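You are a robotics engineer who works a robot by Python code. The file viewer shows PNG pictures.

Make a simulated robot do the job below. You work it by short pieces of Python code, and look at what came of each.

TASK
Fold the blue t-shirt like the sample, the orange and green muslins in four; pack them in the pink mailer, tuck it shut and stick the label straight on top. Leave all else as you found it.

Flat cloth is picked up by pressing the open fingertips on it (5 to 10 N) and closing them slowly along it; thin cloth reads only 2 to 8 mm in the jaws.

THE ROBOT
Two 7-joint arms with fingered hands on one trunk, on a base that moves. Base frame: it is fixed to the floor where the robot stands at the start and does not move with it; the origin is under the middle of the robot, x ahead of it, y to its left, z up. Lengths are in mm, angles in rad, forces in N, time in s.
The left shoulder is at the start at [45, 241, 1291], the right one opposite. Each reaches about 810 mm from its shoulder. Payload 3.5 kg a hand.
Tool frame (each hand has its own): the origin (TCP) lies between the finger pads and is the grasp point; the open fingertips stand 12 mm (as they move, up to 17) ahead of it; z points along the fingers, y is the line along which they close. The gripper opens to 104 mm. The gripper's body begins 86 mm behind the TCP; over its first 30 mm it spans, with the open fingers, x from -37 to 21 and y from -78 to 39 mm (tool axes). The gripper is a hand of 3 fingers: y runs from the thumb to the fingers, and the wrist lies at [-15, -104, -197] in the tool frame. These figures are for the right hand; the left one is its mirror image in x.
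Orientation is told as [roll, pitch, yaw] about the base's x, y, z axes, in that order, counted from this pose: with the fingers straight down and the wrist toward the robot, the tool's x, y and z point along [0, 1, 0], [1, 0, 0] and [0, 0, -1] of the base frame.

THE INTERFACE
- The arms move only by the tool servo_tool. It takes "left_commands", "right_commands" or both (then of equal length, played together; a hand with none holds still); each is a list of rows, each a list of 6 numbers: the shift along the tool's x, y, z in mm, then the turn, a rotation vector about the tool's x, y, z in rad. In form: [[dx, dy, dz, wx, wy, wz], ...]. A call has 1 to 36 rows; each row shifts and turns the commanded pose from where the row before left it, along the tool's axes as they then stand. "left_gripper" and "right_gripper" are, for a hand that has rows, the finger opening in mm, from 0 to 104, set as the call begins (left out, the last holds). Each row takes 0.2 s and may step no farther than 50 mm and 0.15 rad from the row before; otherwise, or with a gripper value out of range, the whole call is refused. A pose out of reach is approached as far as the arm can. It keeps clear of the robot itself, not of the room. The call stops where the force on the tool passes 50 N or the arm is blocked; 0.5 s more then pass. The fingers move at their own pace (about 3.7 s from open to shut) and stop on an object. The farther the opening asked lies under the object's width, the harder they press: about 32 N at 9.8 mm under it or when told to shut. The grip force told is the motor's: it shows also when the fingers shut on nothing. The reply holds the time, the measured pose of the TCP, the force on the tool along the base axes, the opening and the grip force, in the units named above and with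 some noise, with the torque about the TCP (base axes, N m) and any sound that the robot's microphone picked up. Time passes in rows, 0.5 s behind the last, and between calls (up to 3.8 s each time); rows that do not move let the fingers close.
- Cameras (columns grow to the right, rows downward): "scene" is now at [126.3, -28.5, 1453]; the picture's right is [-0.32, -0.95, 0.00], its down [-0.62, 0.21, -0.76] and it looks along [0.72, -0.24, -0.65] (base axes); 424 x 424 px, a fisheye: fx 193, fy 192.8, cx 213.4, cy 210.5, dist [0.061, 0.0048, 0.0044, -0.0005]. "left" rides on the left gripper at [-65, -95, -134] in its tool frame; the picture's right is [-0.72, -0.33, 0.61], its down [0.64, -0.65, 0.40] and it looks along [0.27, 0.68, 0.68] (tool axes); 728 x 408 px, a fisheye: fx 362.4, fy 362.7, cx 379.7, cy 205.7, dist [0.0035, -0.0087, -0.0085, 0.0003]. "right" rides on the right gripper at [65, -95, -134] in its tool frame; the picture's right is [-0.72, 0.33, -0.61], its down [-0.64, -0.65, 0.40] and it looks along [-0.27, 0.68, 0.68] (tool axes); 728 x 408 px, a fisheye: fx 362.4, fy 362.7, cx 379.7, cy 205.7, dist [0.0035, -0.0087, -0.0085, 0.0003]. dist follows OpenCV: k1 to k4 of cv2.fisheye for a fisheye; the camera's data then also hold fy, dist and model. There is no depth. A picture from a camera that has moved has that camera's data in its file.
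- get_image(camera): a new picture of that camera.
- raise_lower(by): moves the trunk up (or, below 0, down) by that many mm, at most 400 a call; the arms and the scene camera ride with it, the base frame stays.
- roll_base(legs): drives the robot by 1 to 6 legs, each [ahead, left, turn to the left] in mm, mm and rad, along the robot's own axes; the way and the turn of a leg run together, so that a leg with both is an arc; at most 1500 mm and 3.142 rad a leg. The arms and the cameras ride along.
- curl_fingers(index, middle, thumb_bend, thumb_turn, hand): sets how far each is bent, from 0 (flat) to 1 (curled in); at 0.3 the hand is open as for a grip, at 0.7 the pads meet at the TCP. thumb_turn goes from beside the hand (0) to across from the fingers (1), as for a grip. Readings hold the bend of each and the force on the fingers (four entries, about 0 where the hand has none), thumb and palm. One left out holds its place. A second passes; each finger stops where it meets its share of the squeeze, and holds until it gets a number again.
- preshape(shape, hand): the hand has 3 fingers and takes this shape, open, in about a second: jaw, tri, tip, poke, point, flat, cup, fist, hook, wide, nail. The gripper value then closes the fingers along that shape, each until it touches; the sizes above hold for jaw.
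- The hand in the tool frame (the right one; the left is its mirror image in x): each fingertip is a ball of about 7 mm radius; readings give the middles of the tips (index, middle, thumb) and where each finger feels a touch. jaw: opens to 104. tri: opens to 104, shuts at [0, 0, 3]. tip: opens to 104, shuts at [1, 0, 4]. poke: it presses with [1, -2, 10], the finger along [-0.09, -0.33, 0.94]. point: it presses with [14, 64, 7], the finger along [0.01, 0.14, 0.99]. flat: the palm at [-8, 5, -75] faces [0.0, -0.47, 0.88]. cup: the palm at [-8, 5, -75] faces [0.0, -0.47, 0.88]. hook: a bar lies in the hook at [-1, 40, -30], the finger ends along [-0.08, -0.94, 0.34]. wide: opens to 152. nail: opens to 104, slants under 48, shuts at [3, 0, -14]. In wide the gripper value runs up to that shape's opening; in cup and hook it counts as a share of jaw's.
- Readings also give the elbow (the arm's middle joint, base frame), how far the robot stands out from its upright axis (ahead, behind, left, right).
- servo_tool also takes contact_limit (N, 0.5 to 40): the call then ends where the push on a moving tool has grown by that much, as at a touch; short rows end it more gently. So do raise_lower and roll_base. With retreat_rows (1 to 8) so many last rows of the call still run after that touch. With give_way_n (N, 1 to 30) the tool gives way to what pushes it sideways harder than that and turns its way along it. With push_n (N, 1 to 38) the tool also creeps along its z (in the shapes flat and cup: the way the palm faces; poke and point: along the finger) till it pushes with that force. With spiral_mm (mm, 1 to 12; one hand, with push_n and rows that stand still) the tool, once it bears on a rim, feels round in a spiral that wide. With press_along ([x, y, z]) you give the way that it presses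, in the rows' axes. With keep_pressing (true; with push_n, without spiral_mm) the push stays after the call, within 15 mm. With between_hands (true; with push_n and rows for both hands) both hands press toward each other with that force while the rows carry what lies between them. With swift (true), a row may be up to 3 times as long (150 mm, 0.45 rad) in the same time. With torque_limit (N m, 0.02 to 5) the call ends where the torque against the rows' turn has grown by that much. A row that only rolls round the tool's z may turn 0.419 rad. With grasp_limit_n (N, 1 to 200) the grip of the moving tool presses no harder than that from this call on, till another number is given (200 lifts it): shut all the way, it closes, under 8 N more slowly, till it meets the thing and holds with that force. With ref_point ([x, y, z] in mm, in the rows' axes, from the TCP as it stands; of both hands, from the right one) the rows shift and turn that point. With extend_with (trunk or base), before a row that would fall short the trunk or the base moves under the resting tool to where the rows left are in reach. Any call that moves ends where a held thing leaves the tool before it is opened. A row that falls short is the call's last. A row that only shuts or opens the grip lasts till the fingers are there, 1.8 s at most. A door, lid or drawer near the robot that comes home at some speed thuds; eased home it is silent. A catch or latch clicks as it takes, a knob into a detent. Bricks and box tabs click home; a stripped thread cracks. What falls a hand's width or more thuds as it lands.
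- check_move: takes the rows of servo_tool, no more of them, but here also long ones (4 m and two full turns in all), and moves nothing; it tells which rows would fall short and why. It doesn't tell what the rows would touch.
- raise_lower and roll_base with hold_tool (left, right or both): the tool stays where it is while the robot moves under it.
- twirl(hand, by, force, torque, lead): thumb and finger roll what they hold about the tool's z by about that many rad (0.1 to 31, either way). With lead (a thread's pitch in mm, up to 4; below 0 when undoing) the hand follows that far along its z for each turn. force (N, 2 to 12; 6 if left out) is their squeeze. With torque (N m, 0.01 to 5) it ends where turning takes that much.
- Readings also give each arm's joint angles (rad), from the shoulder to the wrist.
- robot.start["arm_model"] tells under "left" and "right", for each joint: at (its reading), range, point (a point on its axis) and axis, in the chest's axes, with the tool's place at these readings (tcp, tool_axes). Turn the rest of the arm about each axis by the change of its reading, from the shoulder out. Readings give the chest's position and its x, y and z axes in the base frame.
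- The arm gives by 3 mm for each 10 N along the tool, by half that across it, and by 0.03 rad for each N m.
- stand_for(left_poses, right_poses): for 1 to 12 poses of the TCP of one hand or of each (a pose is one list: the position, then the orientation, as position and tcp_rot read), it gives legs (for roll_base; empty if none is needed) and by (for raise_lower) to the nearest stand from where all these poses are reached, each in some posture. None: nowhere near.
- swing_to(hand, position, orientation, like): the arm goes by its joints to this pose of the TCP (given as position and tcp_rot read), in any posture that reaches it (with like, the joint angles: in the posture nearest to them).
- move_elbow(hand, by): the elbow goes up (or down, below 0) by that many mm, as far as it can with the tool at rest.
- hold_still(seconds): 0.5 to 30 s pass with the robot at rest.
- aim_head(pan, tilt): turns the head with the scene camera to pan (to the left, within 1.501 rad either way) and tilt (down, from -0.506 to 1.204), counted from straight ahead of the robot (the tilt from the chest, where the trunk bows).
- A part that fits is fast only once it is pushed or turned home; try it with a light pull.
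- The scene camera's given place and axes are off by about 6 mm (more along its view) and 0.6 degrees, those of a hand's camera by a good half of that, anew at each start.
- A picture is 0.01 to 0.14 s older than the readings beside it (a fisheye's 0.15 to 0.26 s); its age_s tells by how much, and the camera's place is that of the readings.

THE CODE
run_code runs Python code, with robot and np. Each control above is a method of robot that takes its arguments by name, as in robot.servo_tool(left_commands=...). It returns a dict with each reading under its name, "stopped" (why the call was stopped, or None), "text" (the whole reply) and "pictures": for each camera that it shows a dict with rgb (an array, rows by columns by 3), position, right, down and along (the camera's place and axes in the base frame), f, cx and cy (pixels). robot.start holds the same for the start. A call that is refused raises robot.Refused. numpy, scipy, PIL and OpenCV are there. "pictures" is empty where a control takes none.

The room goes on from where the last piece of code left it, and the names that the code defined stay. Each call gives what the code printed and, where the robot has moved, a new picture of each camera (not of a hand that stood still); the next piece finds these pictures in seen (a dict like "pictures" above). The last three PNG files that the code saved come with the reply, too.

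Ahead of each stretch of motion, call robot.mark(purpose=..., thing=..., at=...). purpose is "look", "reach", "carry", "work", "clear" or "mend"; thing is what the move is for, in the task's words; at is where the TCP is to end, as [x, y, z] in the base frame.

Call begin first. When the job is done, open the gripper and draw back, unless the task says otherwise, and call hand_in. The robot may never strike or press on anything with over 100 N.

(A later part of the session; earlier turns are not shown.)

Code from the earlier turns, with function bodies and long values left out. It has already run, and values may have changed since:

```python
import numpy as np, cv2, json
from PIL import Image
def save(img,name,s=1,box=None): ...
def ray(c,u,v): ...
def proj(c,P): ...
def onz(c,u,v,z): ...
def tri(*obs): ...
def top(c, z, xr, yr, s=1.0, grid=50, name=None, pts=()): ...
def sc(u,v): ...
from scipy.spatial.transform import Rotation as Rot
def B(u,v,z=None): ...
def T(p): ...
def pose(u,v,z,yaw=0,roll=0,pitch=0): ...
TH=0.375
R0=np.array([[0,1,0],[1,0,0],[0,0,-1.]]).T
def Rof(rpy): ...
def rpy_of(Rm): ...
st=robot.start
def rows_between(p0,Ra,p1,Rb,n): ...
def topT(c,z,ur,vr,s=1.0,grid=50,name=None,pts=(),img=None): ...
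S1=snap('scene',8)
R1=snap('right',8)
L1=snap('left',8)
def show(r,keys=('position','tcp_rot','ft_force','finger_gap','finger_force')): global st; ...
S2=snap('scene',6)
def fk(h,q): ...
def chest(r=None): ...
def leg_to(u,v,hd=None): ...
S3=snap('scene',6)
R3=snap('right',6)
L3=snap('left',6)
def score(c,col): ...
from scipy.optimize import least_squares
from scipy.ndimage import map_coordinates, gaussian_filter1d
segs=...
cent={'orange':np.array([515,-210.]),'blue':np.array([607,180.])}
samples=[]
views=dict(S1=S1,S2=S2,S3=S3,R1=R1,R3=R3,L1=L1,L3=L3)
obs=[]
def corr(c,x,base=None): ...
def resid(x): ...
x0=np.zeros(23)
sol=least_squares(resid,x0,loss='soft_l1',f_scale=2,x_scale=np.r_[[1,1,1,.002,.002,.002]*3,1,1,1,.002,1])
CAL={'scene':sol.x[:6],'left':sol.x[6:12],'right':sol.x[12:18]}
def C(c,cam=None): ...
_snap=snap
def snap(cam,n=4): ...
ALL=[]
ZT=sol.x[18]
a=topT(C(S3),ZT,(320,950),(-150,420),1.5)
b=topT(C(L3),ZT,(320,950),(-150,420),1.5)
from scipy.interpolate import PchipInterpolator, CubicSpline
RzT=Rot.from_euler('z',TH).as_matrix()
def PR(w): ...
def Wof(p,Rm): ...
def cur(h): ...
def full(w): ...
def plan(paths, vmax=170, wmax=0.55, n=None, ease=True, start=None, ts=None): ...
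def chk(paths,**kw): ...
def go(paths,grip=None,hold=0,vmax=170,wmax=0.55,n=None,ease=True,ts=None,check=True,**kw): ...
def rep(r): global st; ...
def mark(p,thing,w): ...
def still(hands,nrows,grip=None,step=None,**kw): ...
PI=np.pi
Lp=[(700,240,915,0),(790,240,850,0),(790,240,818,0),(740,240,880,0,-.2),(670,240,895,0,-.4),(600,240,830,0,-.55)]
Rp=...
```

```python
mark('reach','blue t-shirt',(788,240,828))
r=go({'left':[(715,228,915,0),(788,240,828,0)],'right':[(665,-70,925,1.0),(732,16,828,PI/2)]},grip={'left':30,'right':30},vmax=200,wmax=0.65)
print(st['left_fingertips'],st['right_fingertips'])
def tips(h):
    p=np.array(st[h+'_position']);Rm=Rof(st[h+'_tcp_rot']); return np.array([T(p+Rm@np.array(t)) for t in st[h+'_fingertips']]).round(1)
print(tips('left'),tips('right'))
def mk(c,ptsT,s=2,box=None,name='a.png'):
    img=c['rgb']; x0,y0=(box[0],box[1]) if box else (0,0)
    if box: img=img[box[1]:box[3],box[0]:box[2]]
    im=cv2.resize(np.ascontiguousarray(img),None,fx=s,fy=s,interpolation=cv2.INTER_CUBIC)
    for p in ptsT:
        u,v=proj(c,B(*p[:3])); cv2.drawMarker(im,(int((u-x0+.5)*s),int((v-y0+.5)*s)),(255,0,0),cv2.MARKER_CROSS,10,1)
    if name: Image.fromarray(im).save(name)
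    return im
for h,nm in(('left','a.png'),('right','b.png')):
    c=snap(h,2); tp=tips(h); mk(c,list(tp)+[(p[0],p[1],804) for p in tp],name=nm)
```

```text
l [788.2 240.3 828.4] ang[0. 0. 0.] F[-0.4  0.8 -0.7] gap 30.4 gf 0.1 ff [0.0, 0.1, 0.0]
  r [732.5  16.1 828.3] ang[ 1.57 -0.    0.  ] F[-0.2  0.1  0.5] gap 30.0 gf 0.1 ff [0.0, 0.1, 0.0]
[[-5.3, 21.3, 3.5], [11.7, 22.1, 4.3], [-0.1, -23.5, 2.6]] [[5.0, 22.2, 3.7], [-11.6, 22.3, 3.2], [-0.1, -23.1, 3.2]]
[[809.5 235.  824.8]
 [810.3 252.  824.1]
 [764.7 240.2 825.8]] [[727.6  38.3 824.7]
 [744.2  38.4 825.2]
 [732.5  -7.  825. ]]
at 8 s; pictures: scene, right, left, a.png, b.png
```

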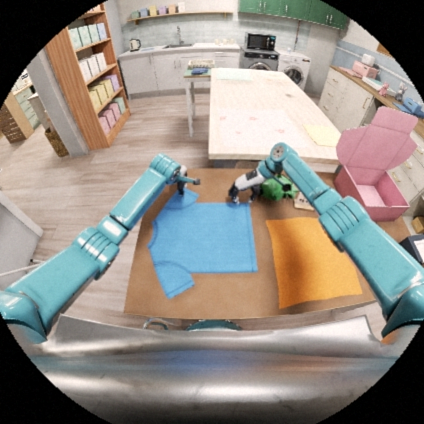

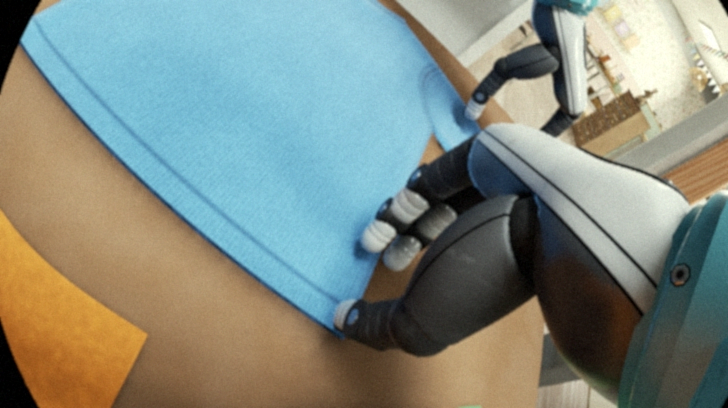

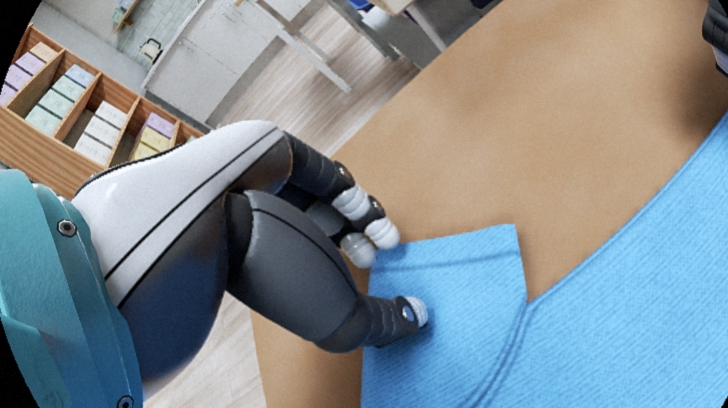

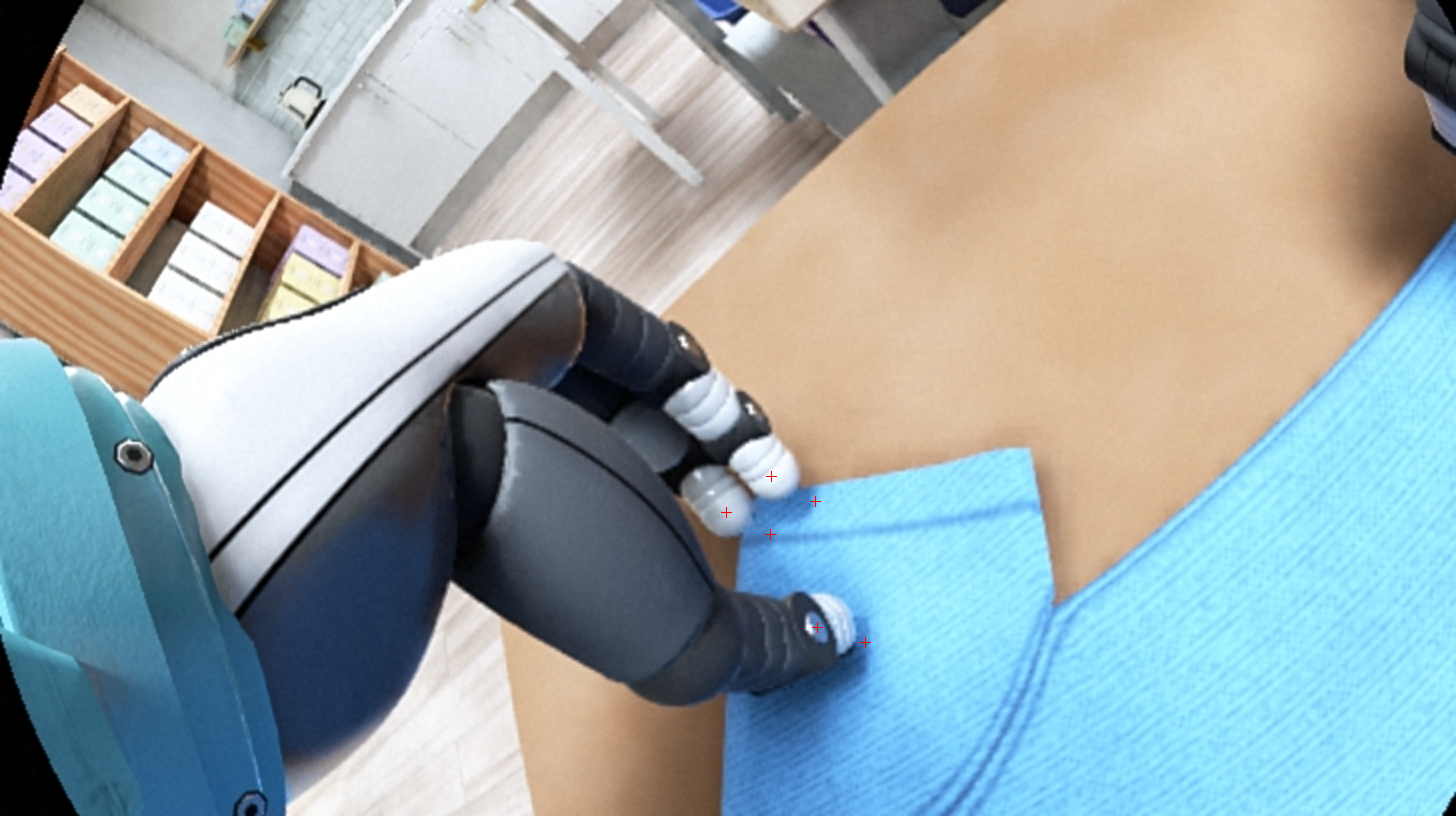

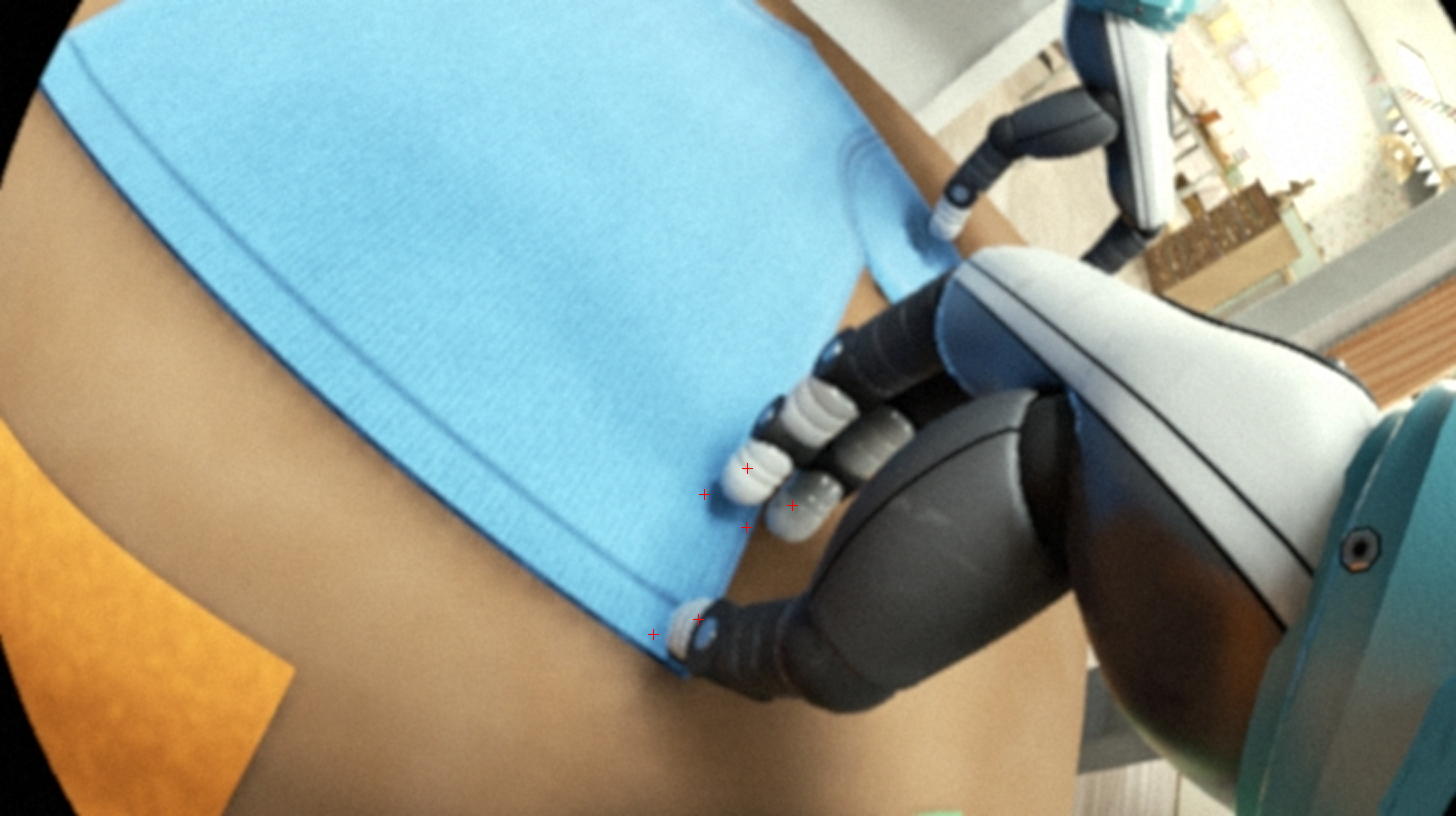

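```python
mark('reach','blue t-shirt',(788,240,814))
r=still(['left','right'],8,step={'right':[[1,0,2,0,0,0]]*2,'left':[[0,0,2,0,0,0]]*2},push_n=7)
print(r['text'])
```

```text
l [788.6 240.  813.1] ang[ 0. -0.  0.] F[-0.4  0.9  7. ] gap 30.0 gf 0.1 ff [0.1, 0.0, 0.0]
  r [731.   16.7 813.7] ang[ 1.56 -0.   -0.  ] F[-1.4 -0.9  7.8] gap 31.2 gf 0.1 ff [0.0, 0.0, 0.1]
time_s: 10.3
left_position: [645.9, 512.2, 813.1]
left_tcp_rot: [0.002, -0.005, 0.377]
left_ft_force: [-0.7, 0.7, 7.0]
left_mean force: [-0.76, 0.54, 4.29]
left_torque: [0.08, -0.08, 0.03]
left_finger_gap: 30.0
left_finger_force: 0.1
left_shape: jaw
left_bend: [0.59, 0.58, 0.58, 1.0]
left_finger forces: [0.1, 0.0, 0.1, 0.0, 0.0, 0.0]
left_fingertips: [[-5.3, 21.3, 3.5], [11.7, 22.1, 4.3], [-0.1, -23.5, 2.6]]
left_joint angles: [0.852, 0.126, -0.675, 1.114, 0.168, -1.108, 0.597]
left_elbow: [265.0, 515.9, 1008.0]
right_position: [674.1, 283.3, 813.7]
right_tcp_rot: [-0.003, 0.0, 1.939]
right_ft_force: [-1.0, -1.4, 7.8]
right_mean force: [-0.2, -0.57, 4.69]
right_torque: [-0.16, 0.0, -0.02]
right_finger_gap: 31.2
right_finger_force: 0.1
right_shape: jaw
right_bend: [0.59, 0.58, 0.58, 1.0]
right_finger forces: [0.0, 0.0, 0.0, 0.1, 0.1, 0.0]
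right_fingertips: [[5.0, 22.2, 3.7], [-11.6, 22.3, 3.2], [-0.1, -23.1, 3.2]]
right_joint angles: [1.087, 0.157, -0.733, 0.641, 1.312, -1.307, -1.415]
right_elbow: [498.0, 40.0, 1065.0]
left joints allow a turn about the tool's z of: [1.047, -0.873]
right joints allow a turn about the tool's z of: [2.967, 0.0]
trunk travel left (down, up): [-314.0, 441.0]
robot x, y, heading: [96.1, 170.1, 0.375]
stands out: [690.0, 240.0, 330.0, 340.0]
chest position: [137.2, 186.1, 1219.5]
chest axes: [[0.9241, 0.3643, -0.1157], [-0.3668, 0.9303, 0.0], [0.1076, 0.0424, 0.9933]]
head pan, tilt: [-0.002, 0.949]
at 10 s; pictures: scene, right, left
```

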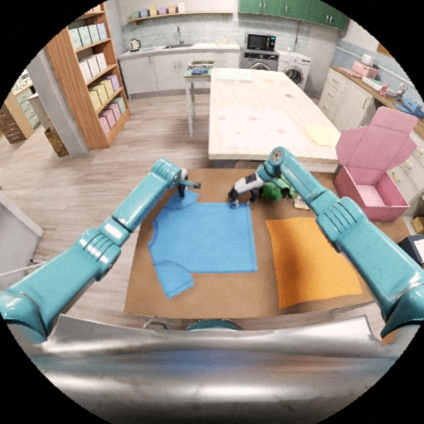

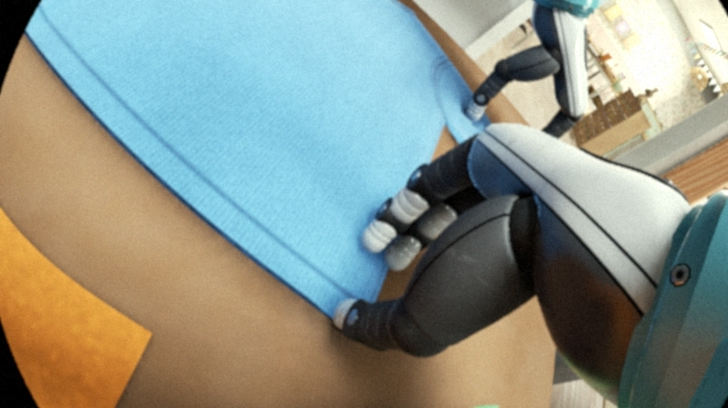

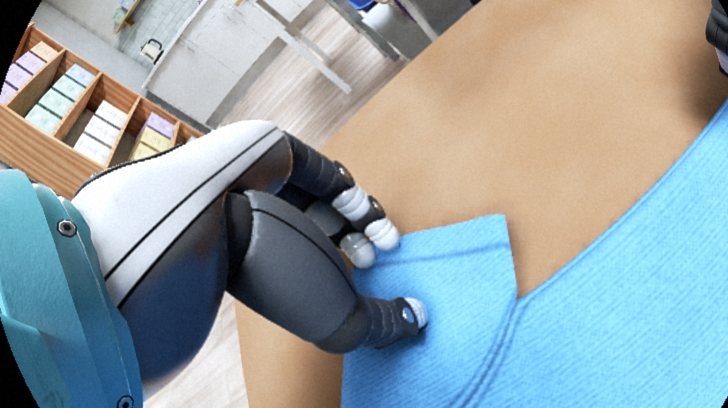

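```python
r=still(['left','right'],8,grip={'left':0,'right':0},step={'left':[[0,-2.5,0,0,0,0]]*5,'right':[[0,2.5,0,0,0,0]]*5},push_n=7)
print(st['left_fingertips'],st['right_fingertips'])
```

```text
l [776.6 238.6 813. ] ang[ 0. -0.  0.] F[-1.5  0.7  5.8] gap 0.0 gf 32.1 ff [0.0, 0.0, 0.0]
  r [731.2  29.1 813.9] ang[ 1.57 -0.    0.  ] F[-0.1 -0.8  5.4] gap 0.0 gf 31.7 ff [0.0, 0.0, 0.0]
[[-6.3, 0.0, 3.3], [11.5, 1.3, 4.2], [0.2, -0.9, 2.3]] [[4.6, 0.9, 4.4], [-10.6, 1.2, 2.7], [0.0, -8.8, 2.6]]
at 13 s; pictures: scene, right, left
```

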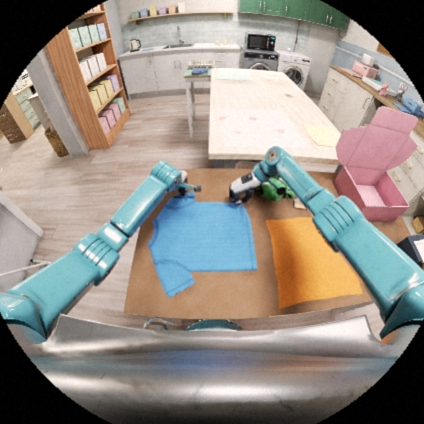

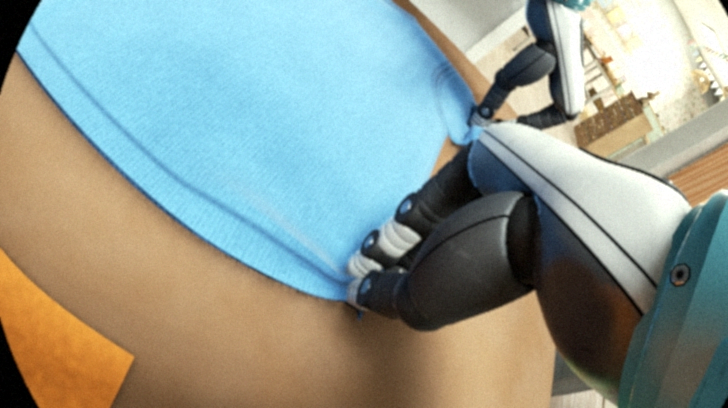

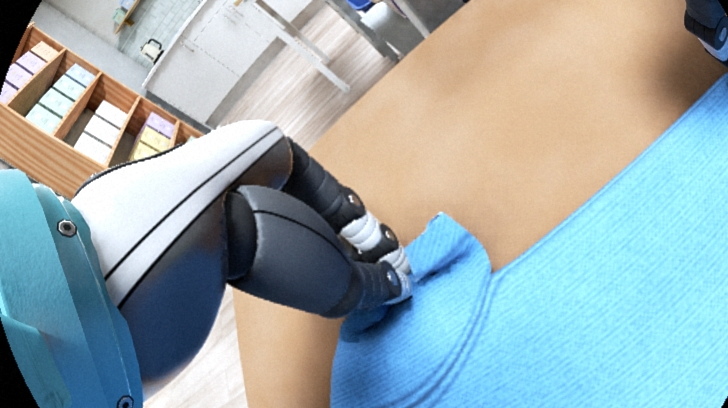

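```python
s=snap('scene'); a=topT(s,803,(340,900),(-100,400),1.5)
mark('work','blue t-shirt',(745,239,865))
r=go({'left':[(772,239,835,0,-.05),(745,239,865,0,-.15)],'right':[(729,29,827,PI/2,-.08),(715,29,845,PI/2,-.2)]},vmax=80)
s=snap('scene'); b=topT(s,803,(340,900),(-100,400),1.5); Image.fromarray(np.hstack([a,b])).save('a.png')
```

```text
l [744.5 240.9 861.1] ang[ 0.   -0.15  0.  ] F[-0.5  1.2 -0.2] gap 0.0 gf 32.2 ff [0.0, 0.1, 0.0]
  r [714.2  28.9 842.4] ang[ 1.57 -0.19  0.  ] F[ 0.3 -0.1 -0.4] gap 0.0 gf 32.1 ff [0.0, 0.0, 0.0]
at 16 s; pictures: scene, right, left, a.png
```

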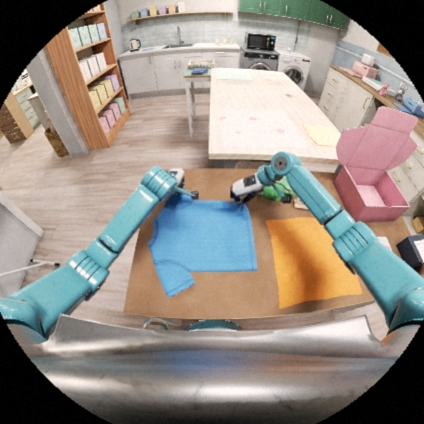

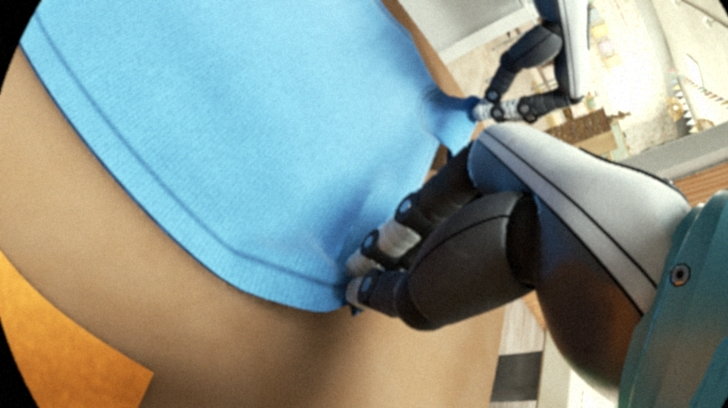

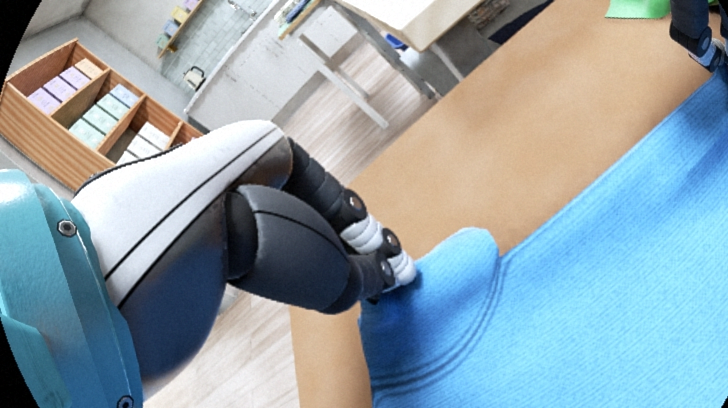

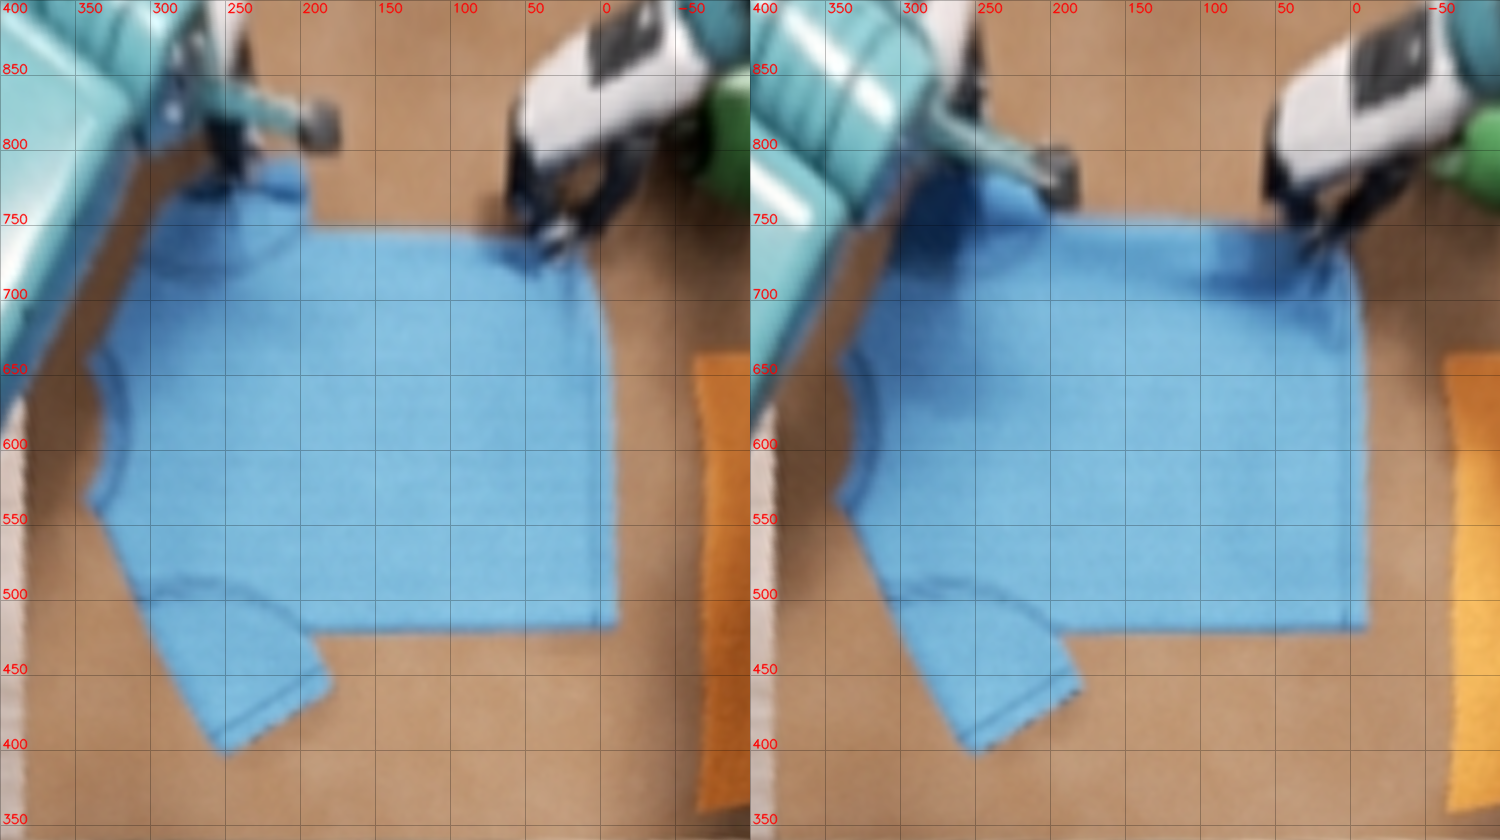

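```python
mark('work','blue t-shirt',(612,239,826))
r=go({'left':[(695,240,883,0,-.3),(640,240,865,0,-.45),(610,240,827,0,-.52)],'right':[(690,29,852,PI/2,-.38),(660,29,843,PI/2,-.58),(643,29,822,PI/2,-.68)]},vmax=90)
s=snap('scene'); a=topT(s,806,(340,900),(-100,400),2,name='a.png')
save(snap('right',3)['rgb'],'b.png',2); save(snap('left',3)['rgb'],'c.png',2)
```

```text
l [610.1 239.5 826.7] ang[-0.   -0.52 -0.  ] F[-0.8  1.1 -0.3] gap 0.0 gf 32.1 ff [0.1, 0.0, 0.1]
  r [643.3  28.7 821.1] ang[ 1.57 -0.69 -0.  ] F[ 1.3 -1.4  0.3] gap 0.0 gf 32.2 ff [0.0, 0.0, 0.0]
at 18 s; pictures: scene, right, left, a.png, b.png, c.png
```

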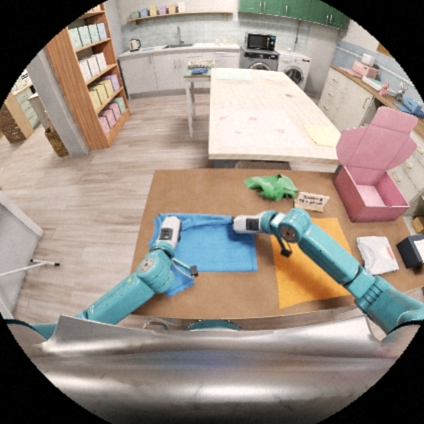

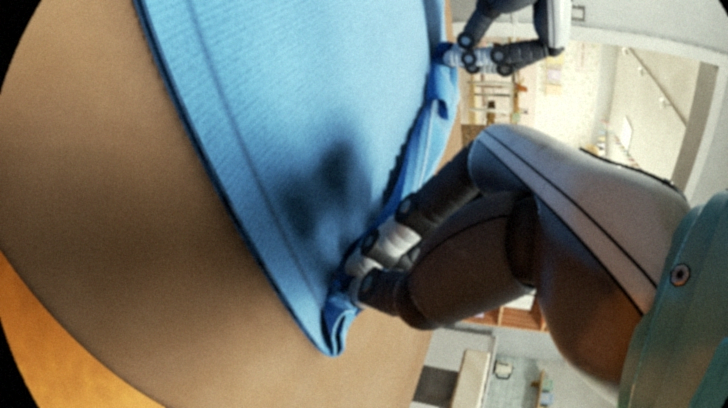

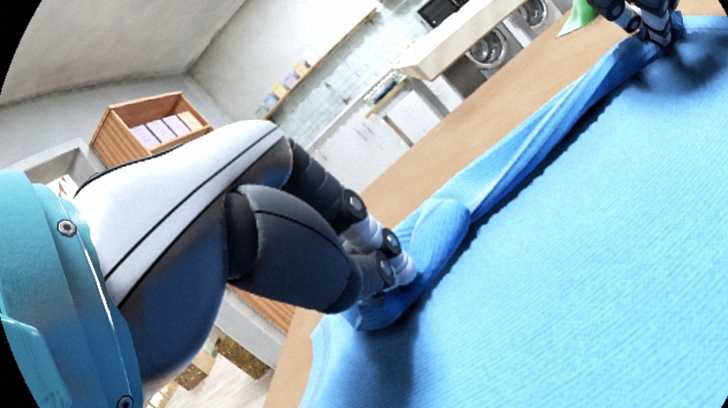

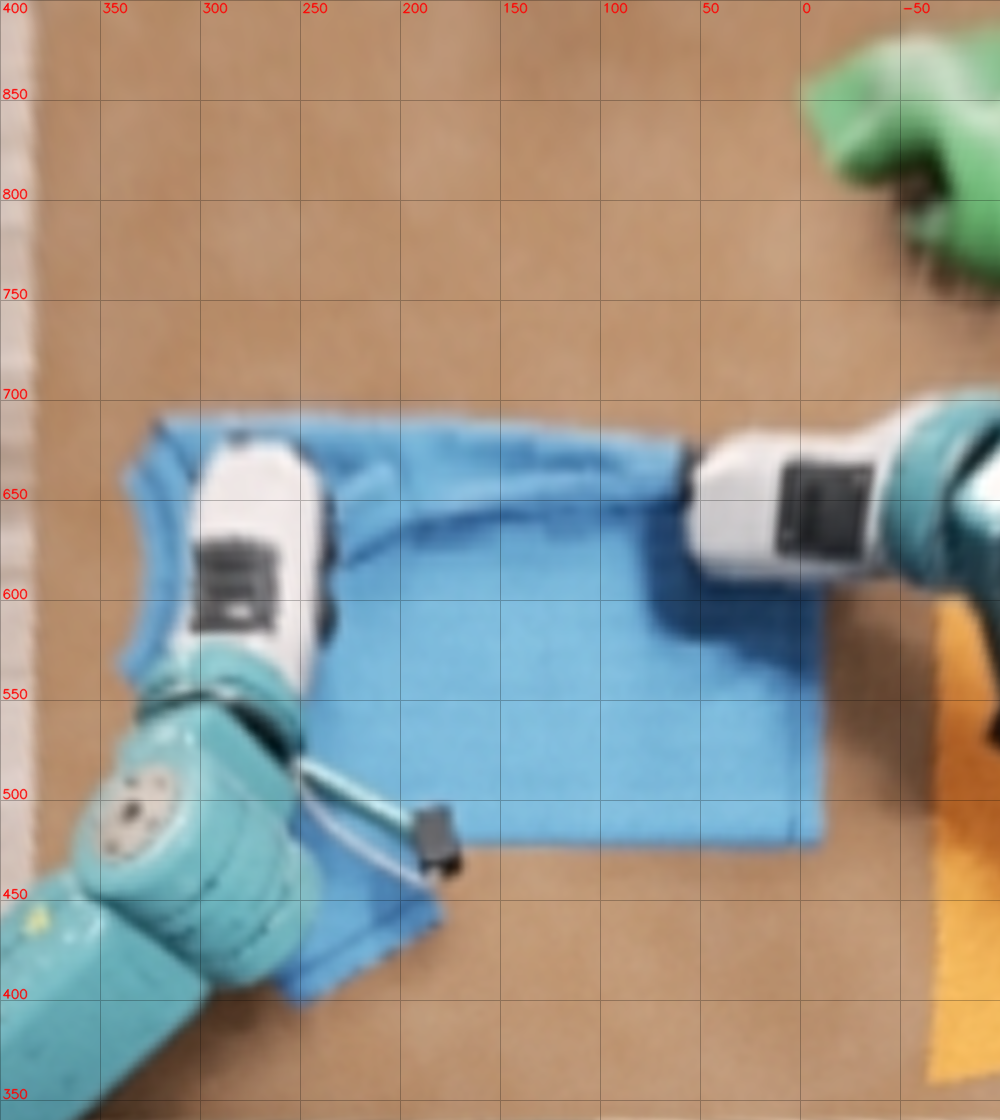

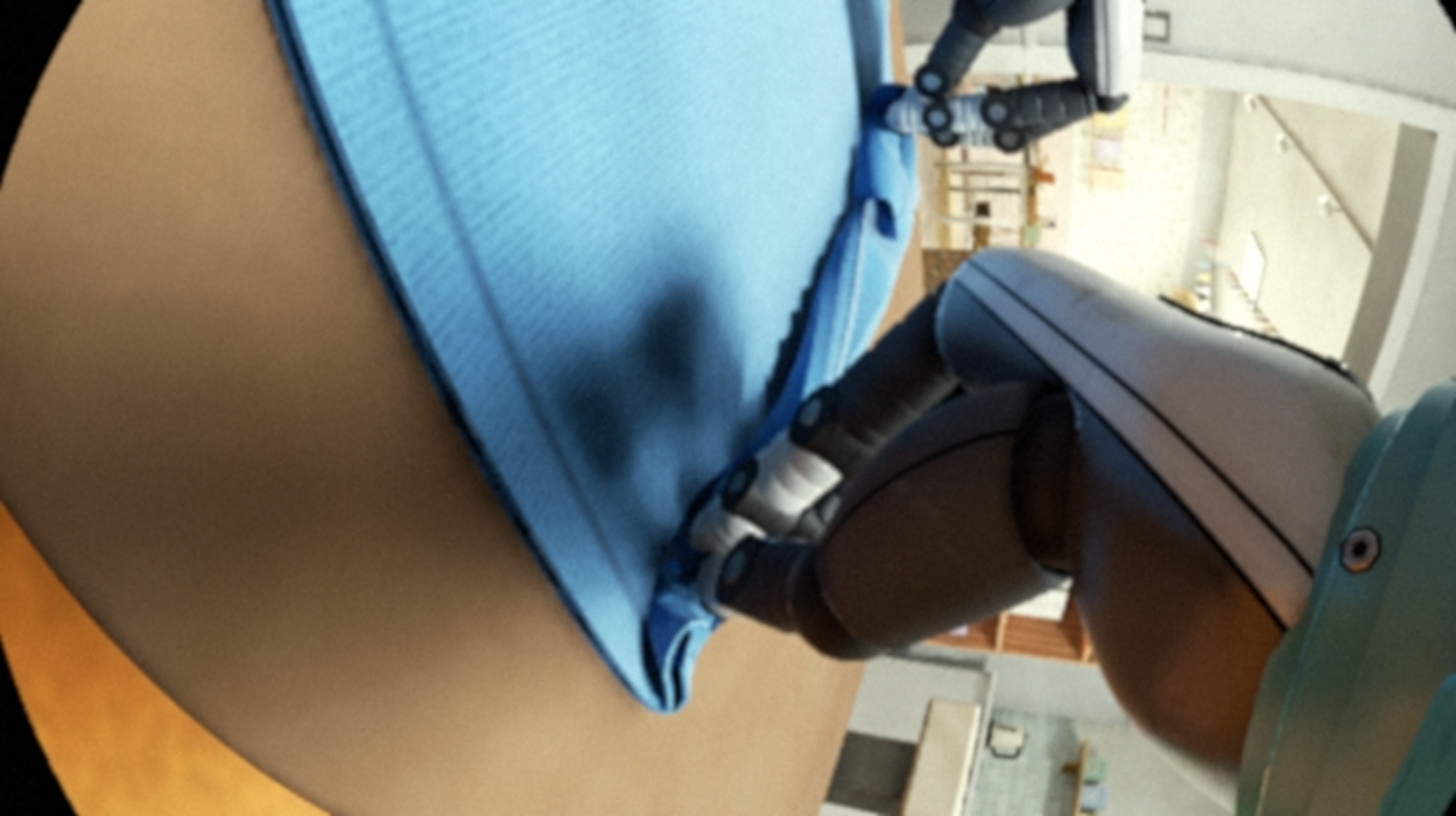

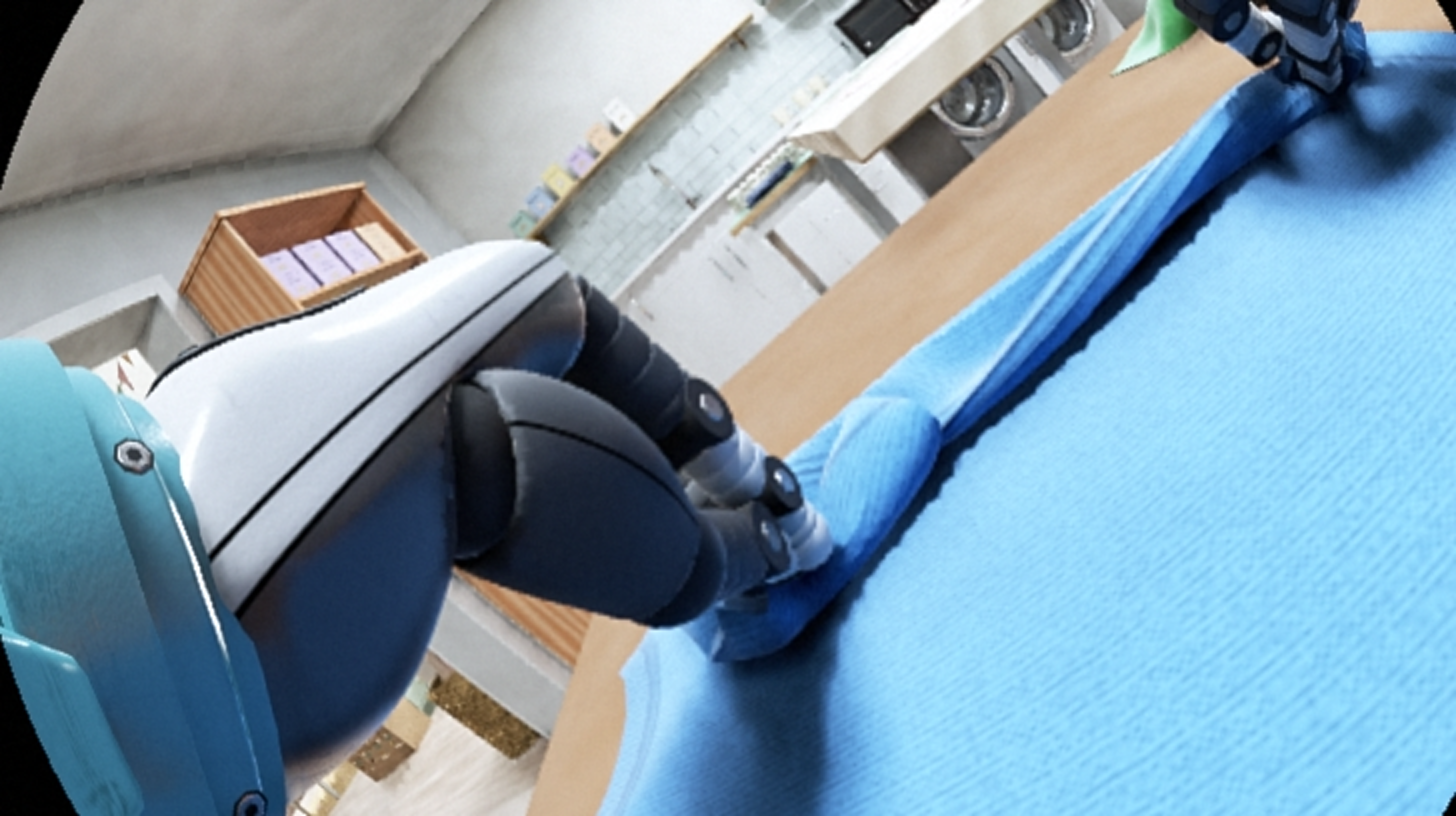

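```python
mark('work','blue t-shirt',(650,27,822))
r=go({'left':[(610,240,826,0,-.66)],'right':[(650,27,822,PI/2,-.9)]},vmax=60,n=3)
mark('clear','blue t-shirt',(560,240,850))
r=still(['left','right'],3,grip={'left':16,'right':16})
save(snap('right',2)['rgb'],'b.png',1); save(snap('left',2)['rgb'],'c.png',1)
```

```text
l [609.5 240.  826.5] ang[ 0.   -0.66  0.  ] F[-1.5  0.7 -1.5] gap 0.0 gf 32.3 ff [0.0, 0.0, 0.0]
  r [649.7  27.  822.4] ang[ 1.57 -0.9   0.  ] F[ 1.  -1.4 -0.3] gap 0.0 gf 31.7 ff [0.0, 0.0, 0.0]
  l [609.5 240.  826.6] ang[ 0.   -0.66  0.  ] F[-1.3  0.5 -1.5] gap 14.8 gf 0.0 ff [0.1, 0.1, 0.0]
  r [649.7  27.  822.4] ang[ 1.57 -0.9   0.  ] F[ 1.1 -1.5 -0.4] gap 16.3 gf 0.0 ff [0.1, 0.0, 0.1]
at 21 s; pictures: scene, right, left, b.png, c.png
```

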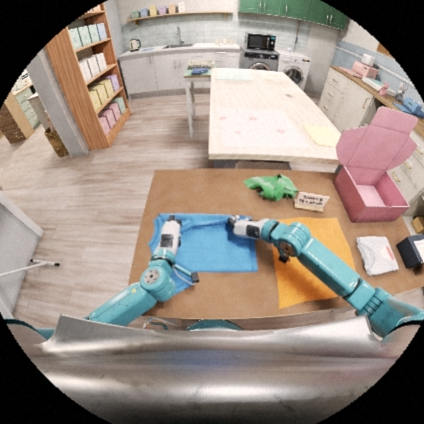

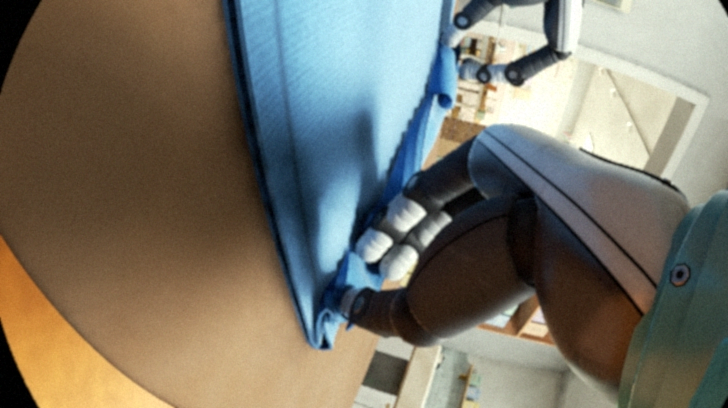

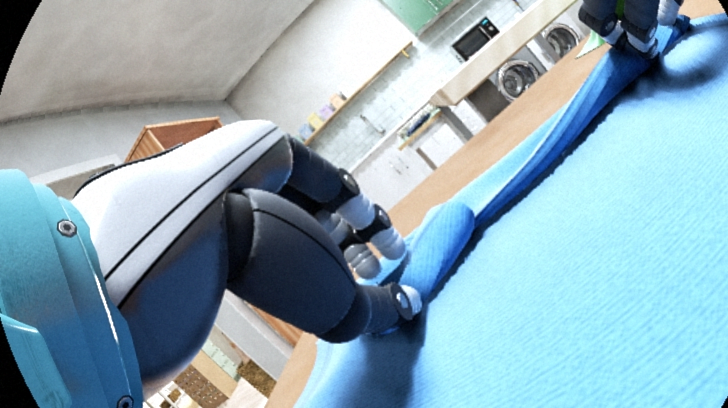

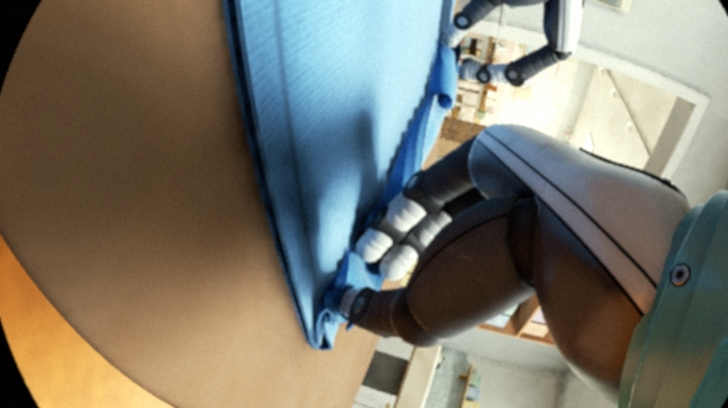

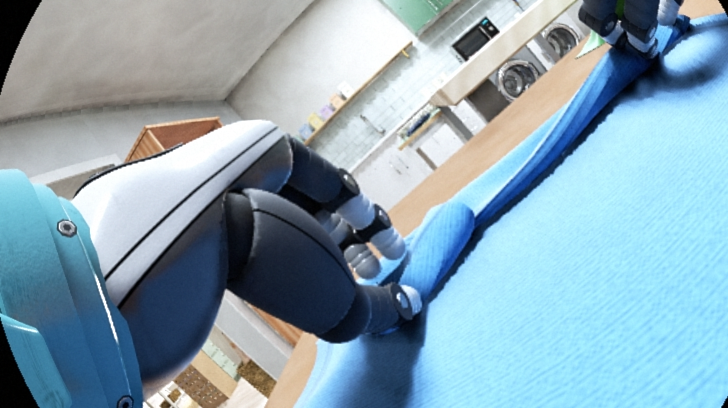

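```python
mark('clear','blue t-shirt',(480,270,890))
r=go({'left':[(590,240,823,0,-.35),(555,240,821,0,-.1),(520,258,845,-.35,0),(480,285,890,-1.1,0)],
      'right':[(632,27,821,PI/2,-.7),(605,27,821,PI/2,-.45),(570,15,845,PI/2,-.3),(510,-20,890,PI/2,-.2)]},vmax=90,wmax=0.65)
s=snap('scene'); a=topT(s,806,(340,800),(-100,400),2,name='a.png')
cr=snap('right',3); cl=snap('left',3)
topT(cr,806,(400,800),(-50,380),2.4,name='b.png'); topT(cl,806,(380,800),(-50,380),2.4,name='c.png')
```

```text
l [479.7 284.6 890.3] ang[-1.1 -0.  -0. ] F[0.2 0.1 0.1] gap 14.8 gf 0.1 ff [0.0, 0.1, 0.0]
  r [510.3 -19.9 890.6] ang[ 1.57 -0.19  0.  ] F[ 0.5 -0.3 -0.2] gap 16.0 gf 0.2 ff [0.1, 0.0, 0.1]
at 25 s; pictures: scene, right, left, a.png, b.png, c.png
```

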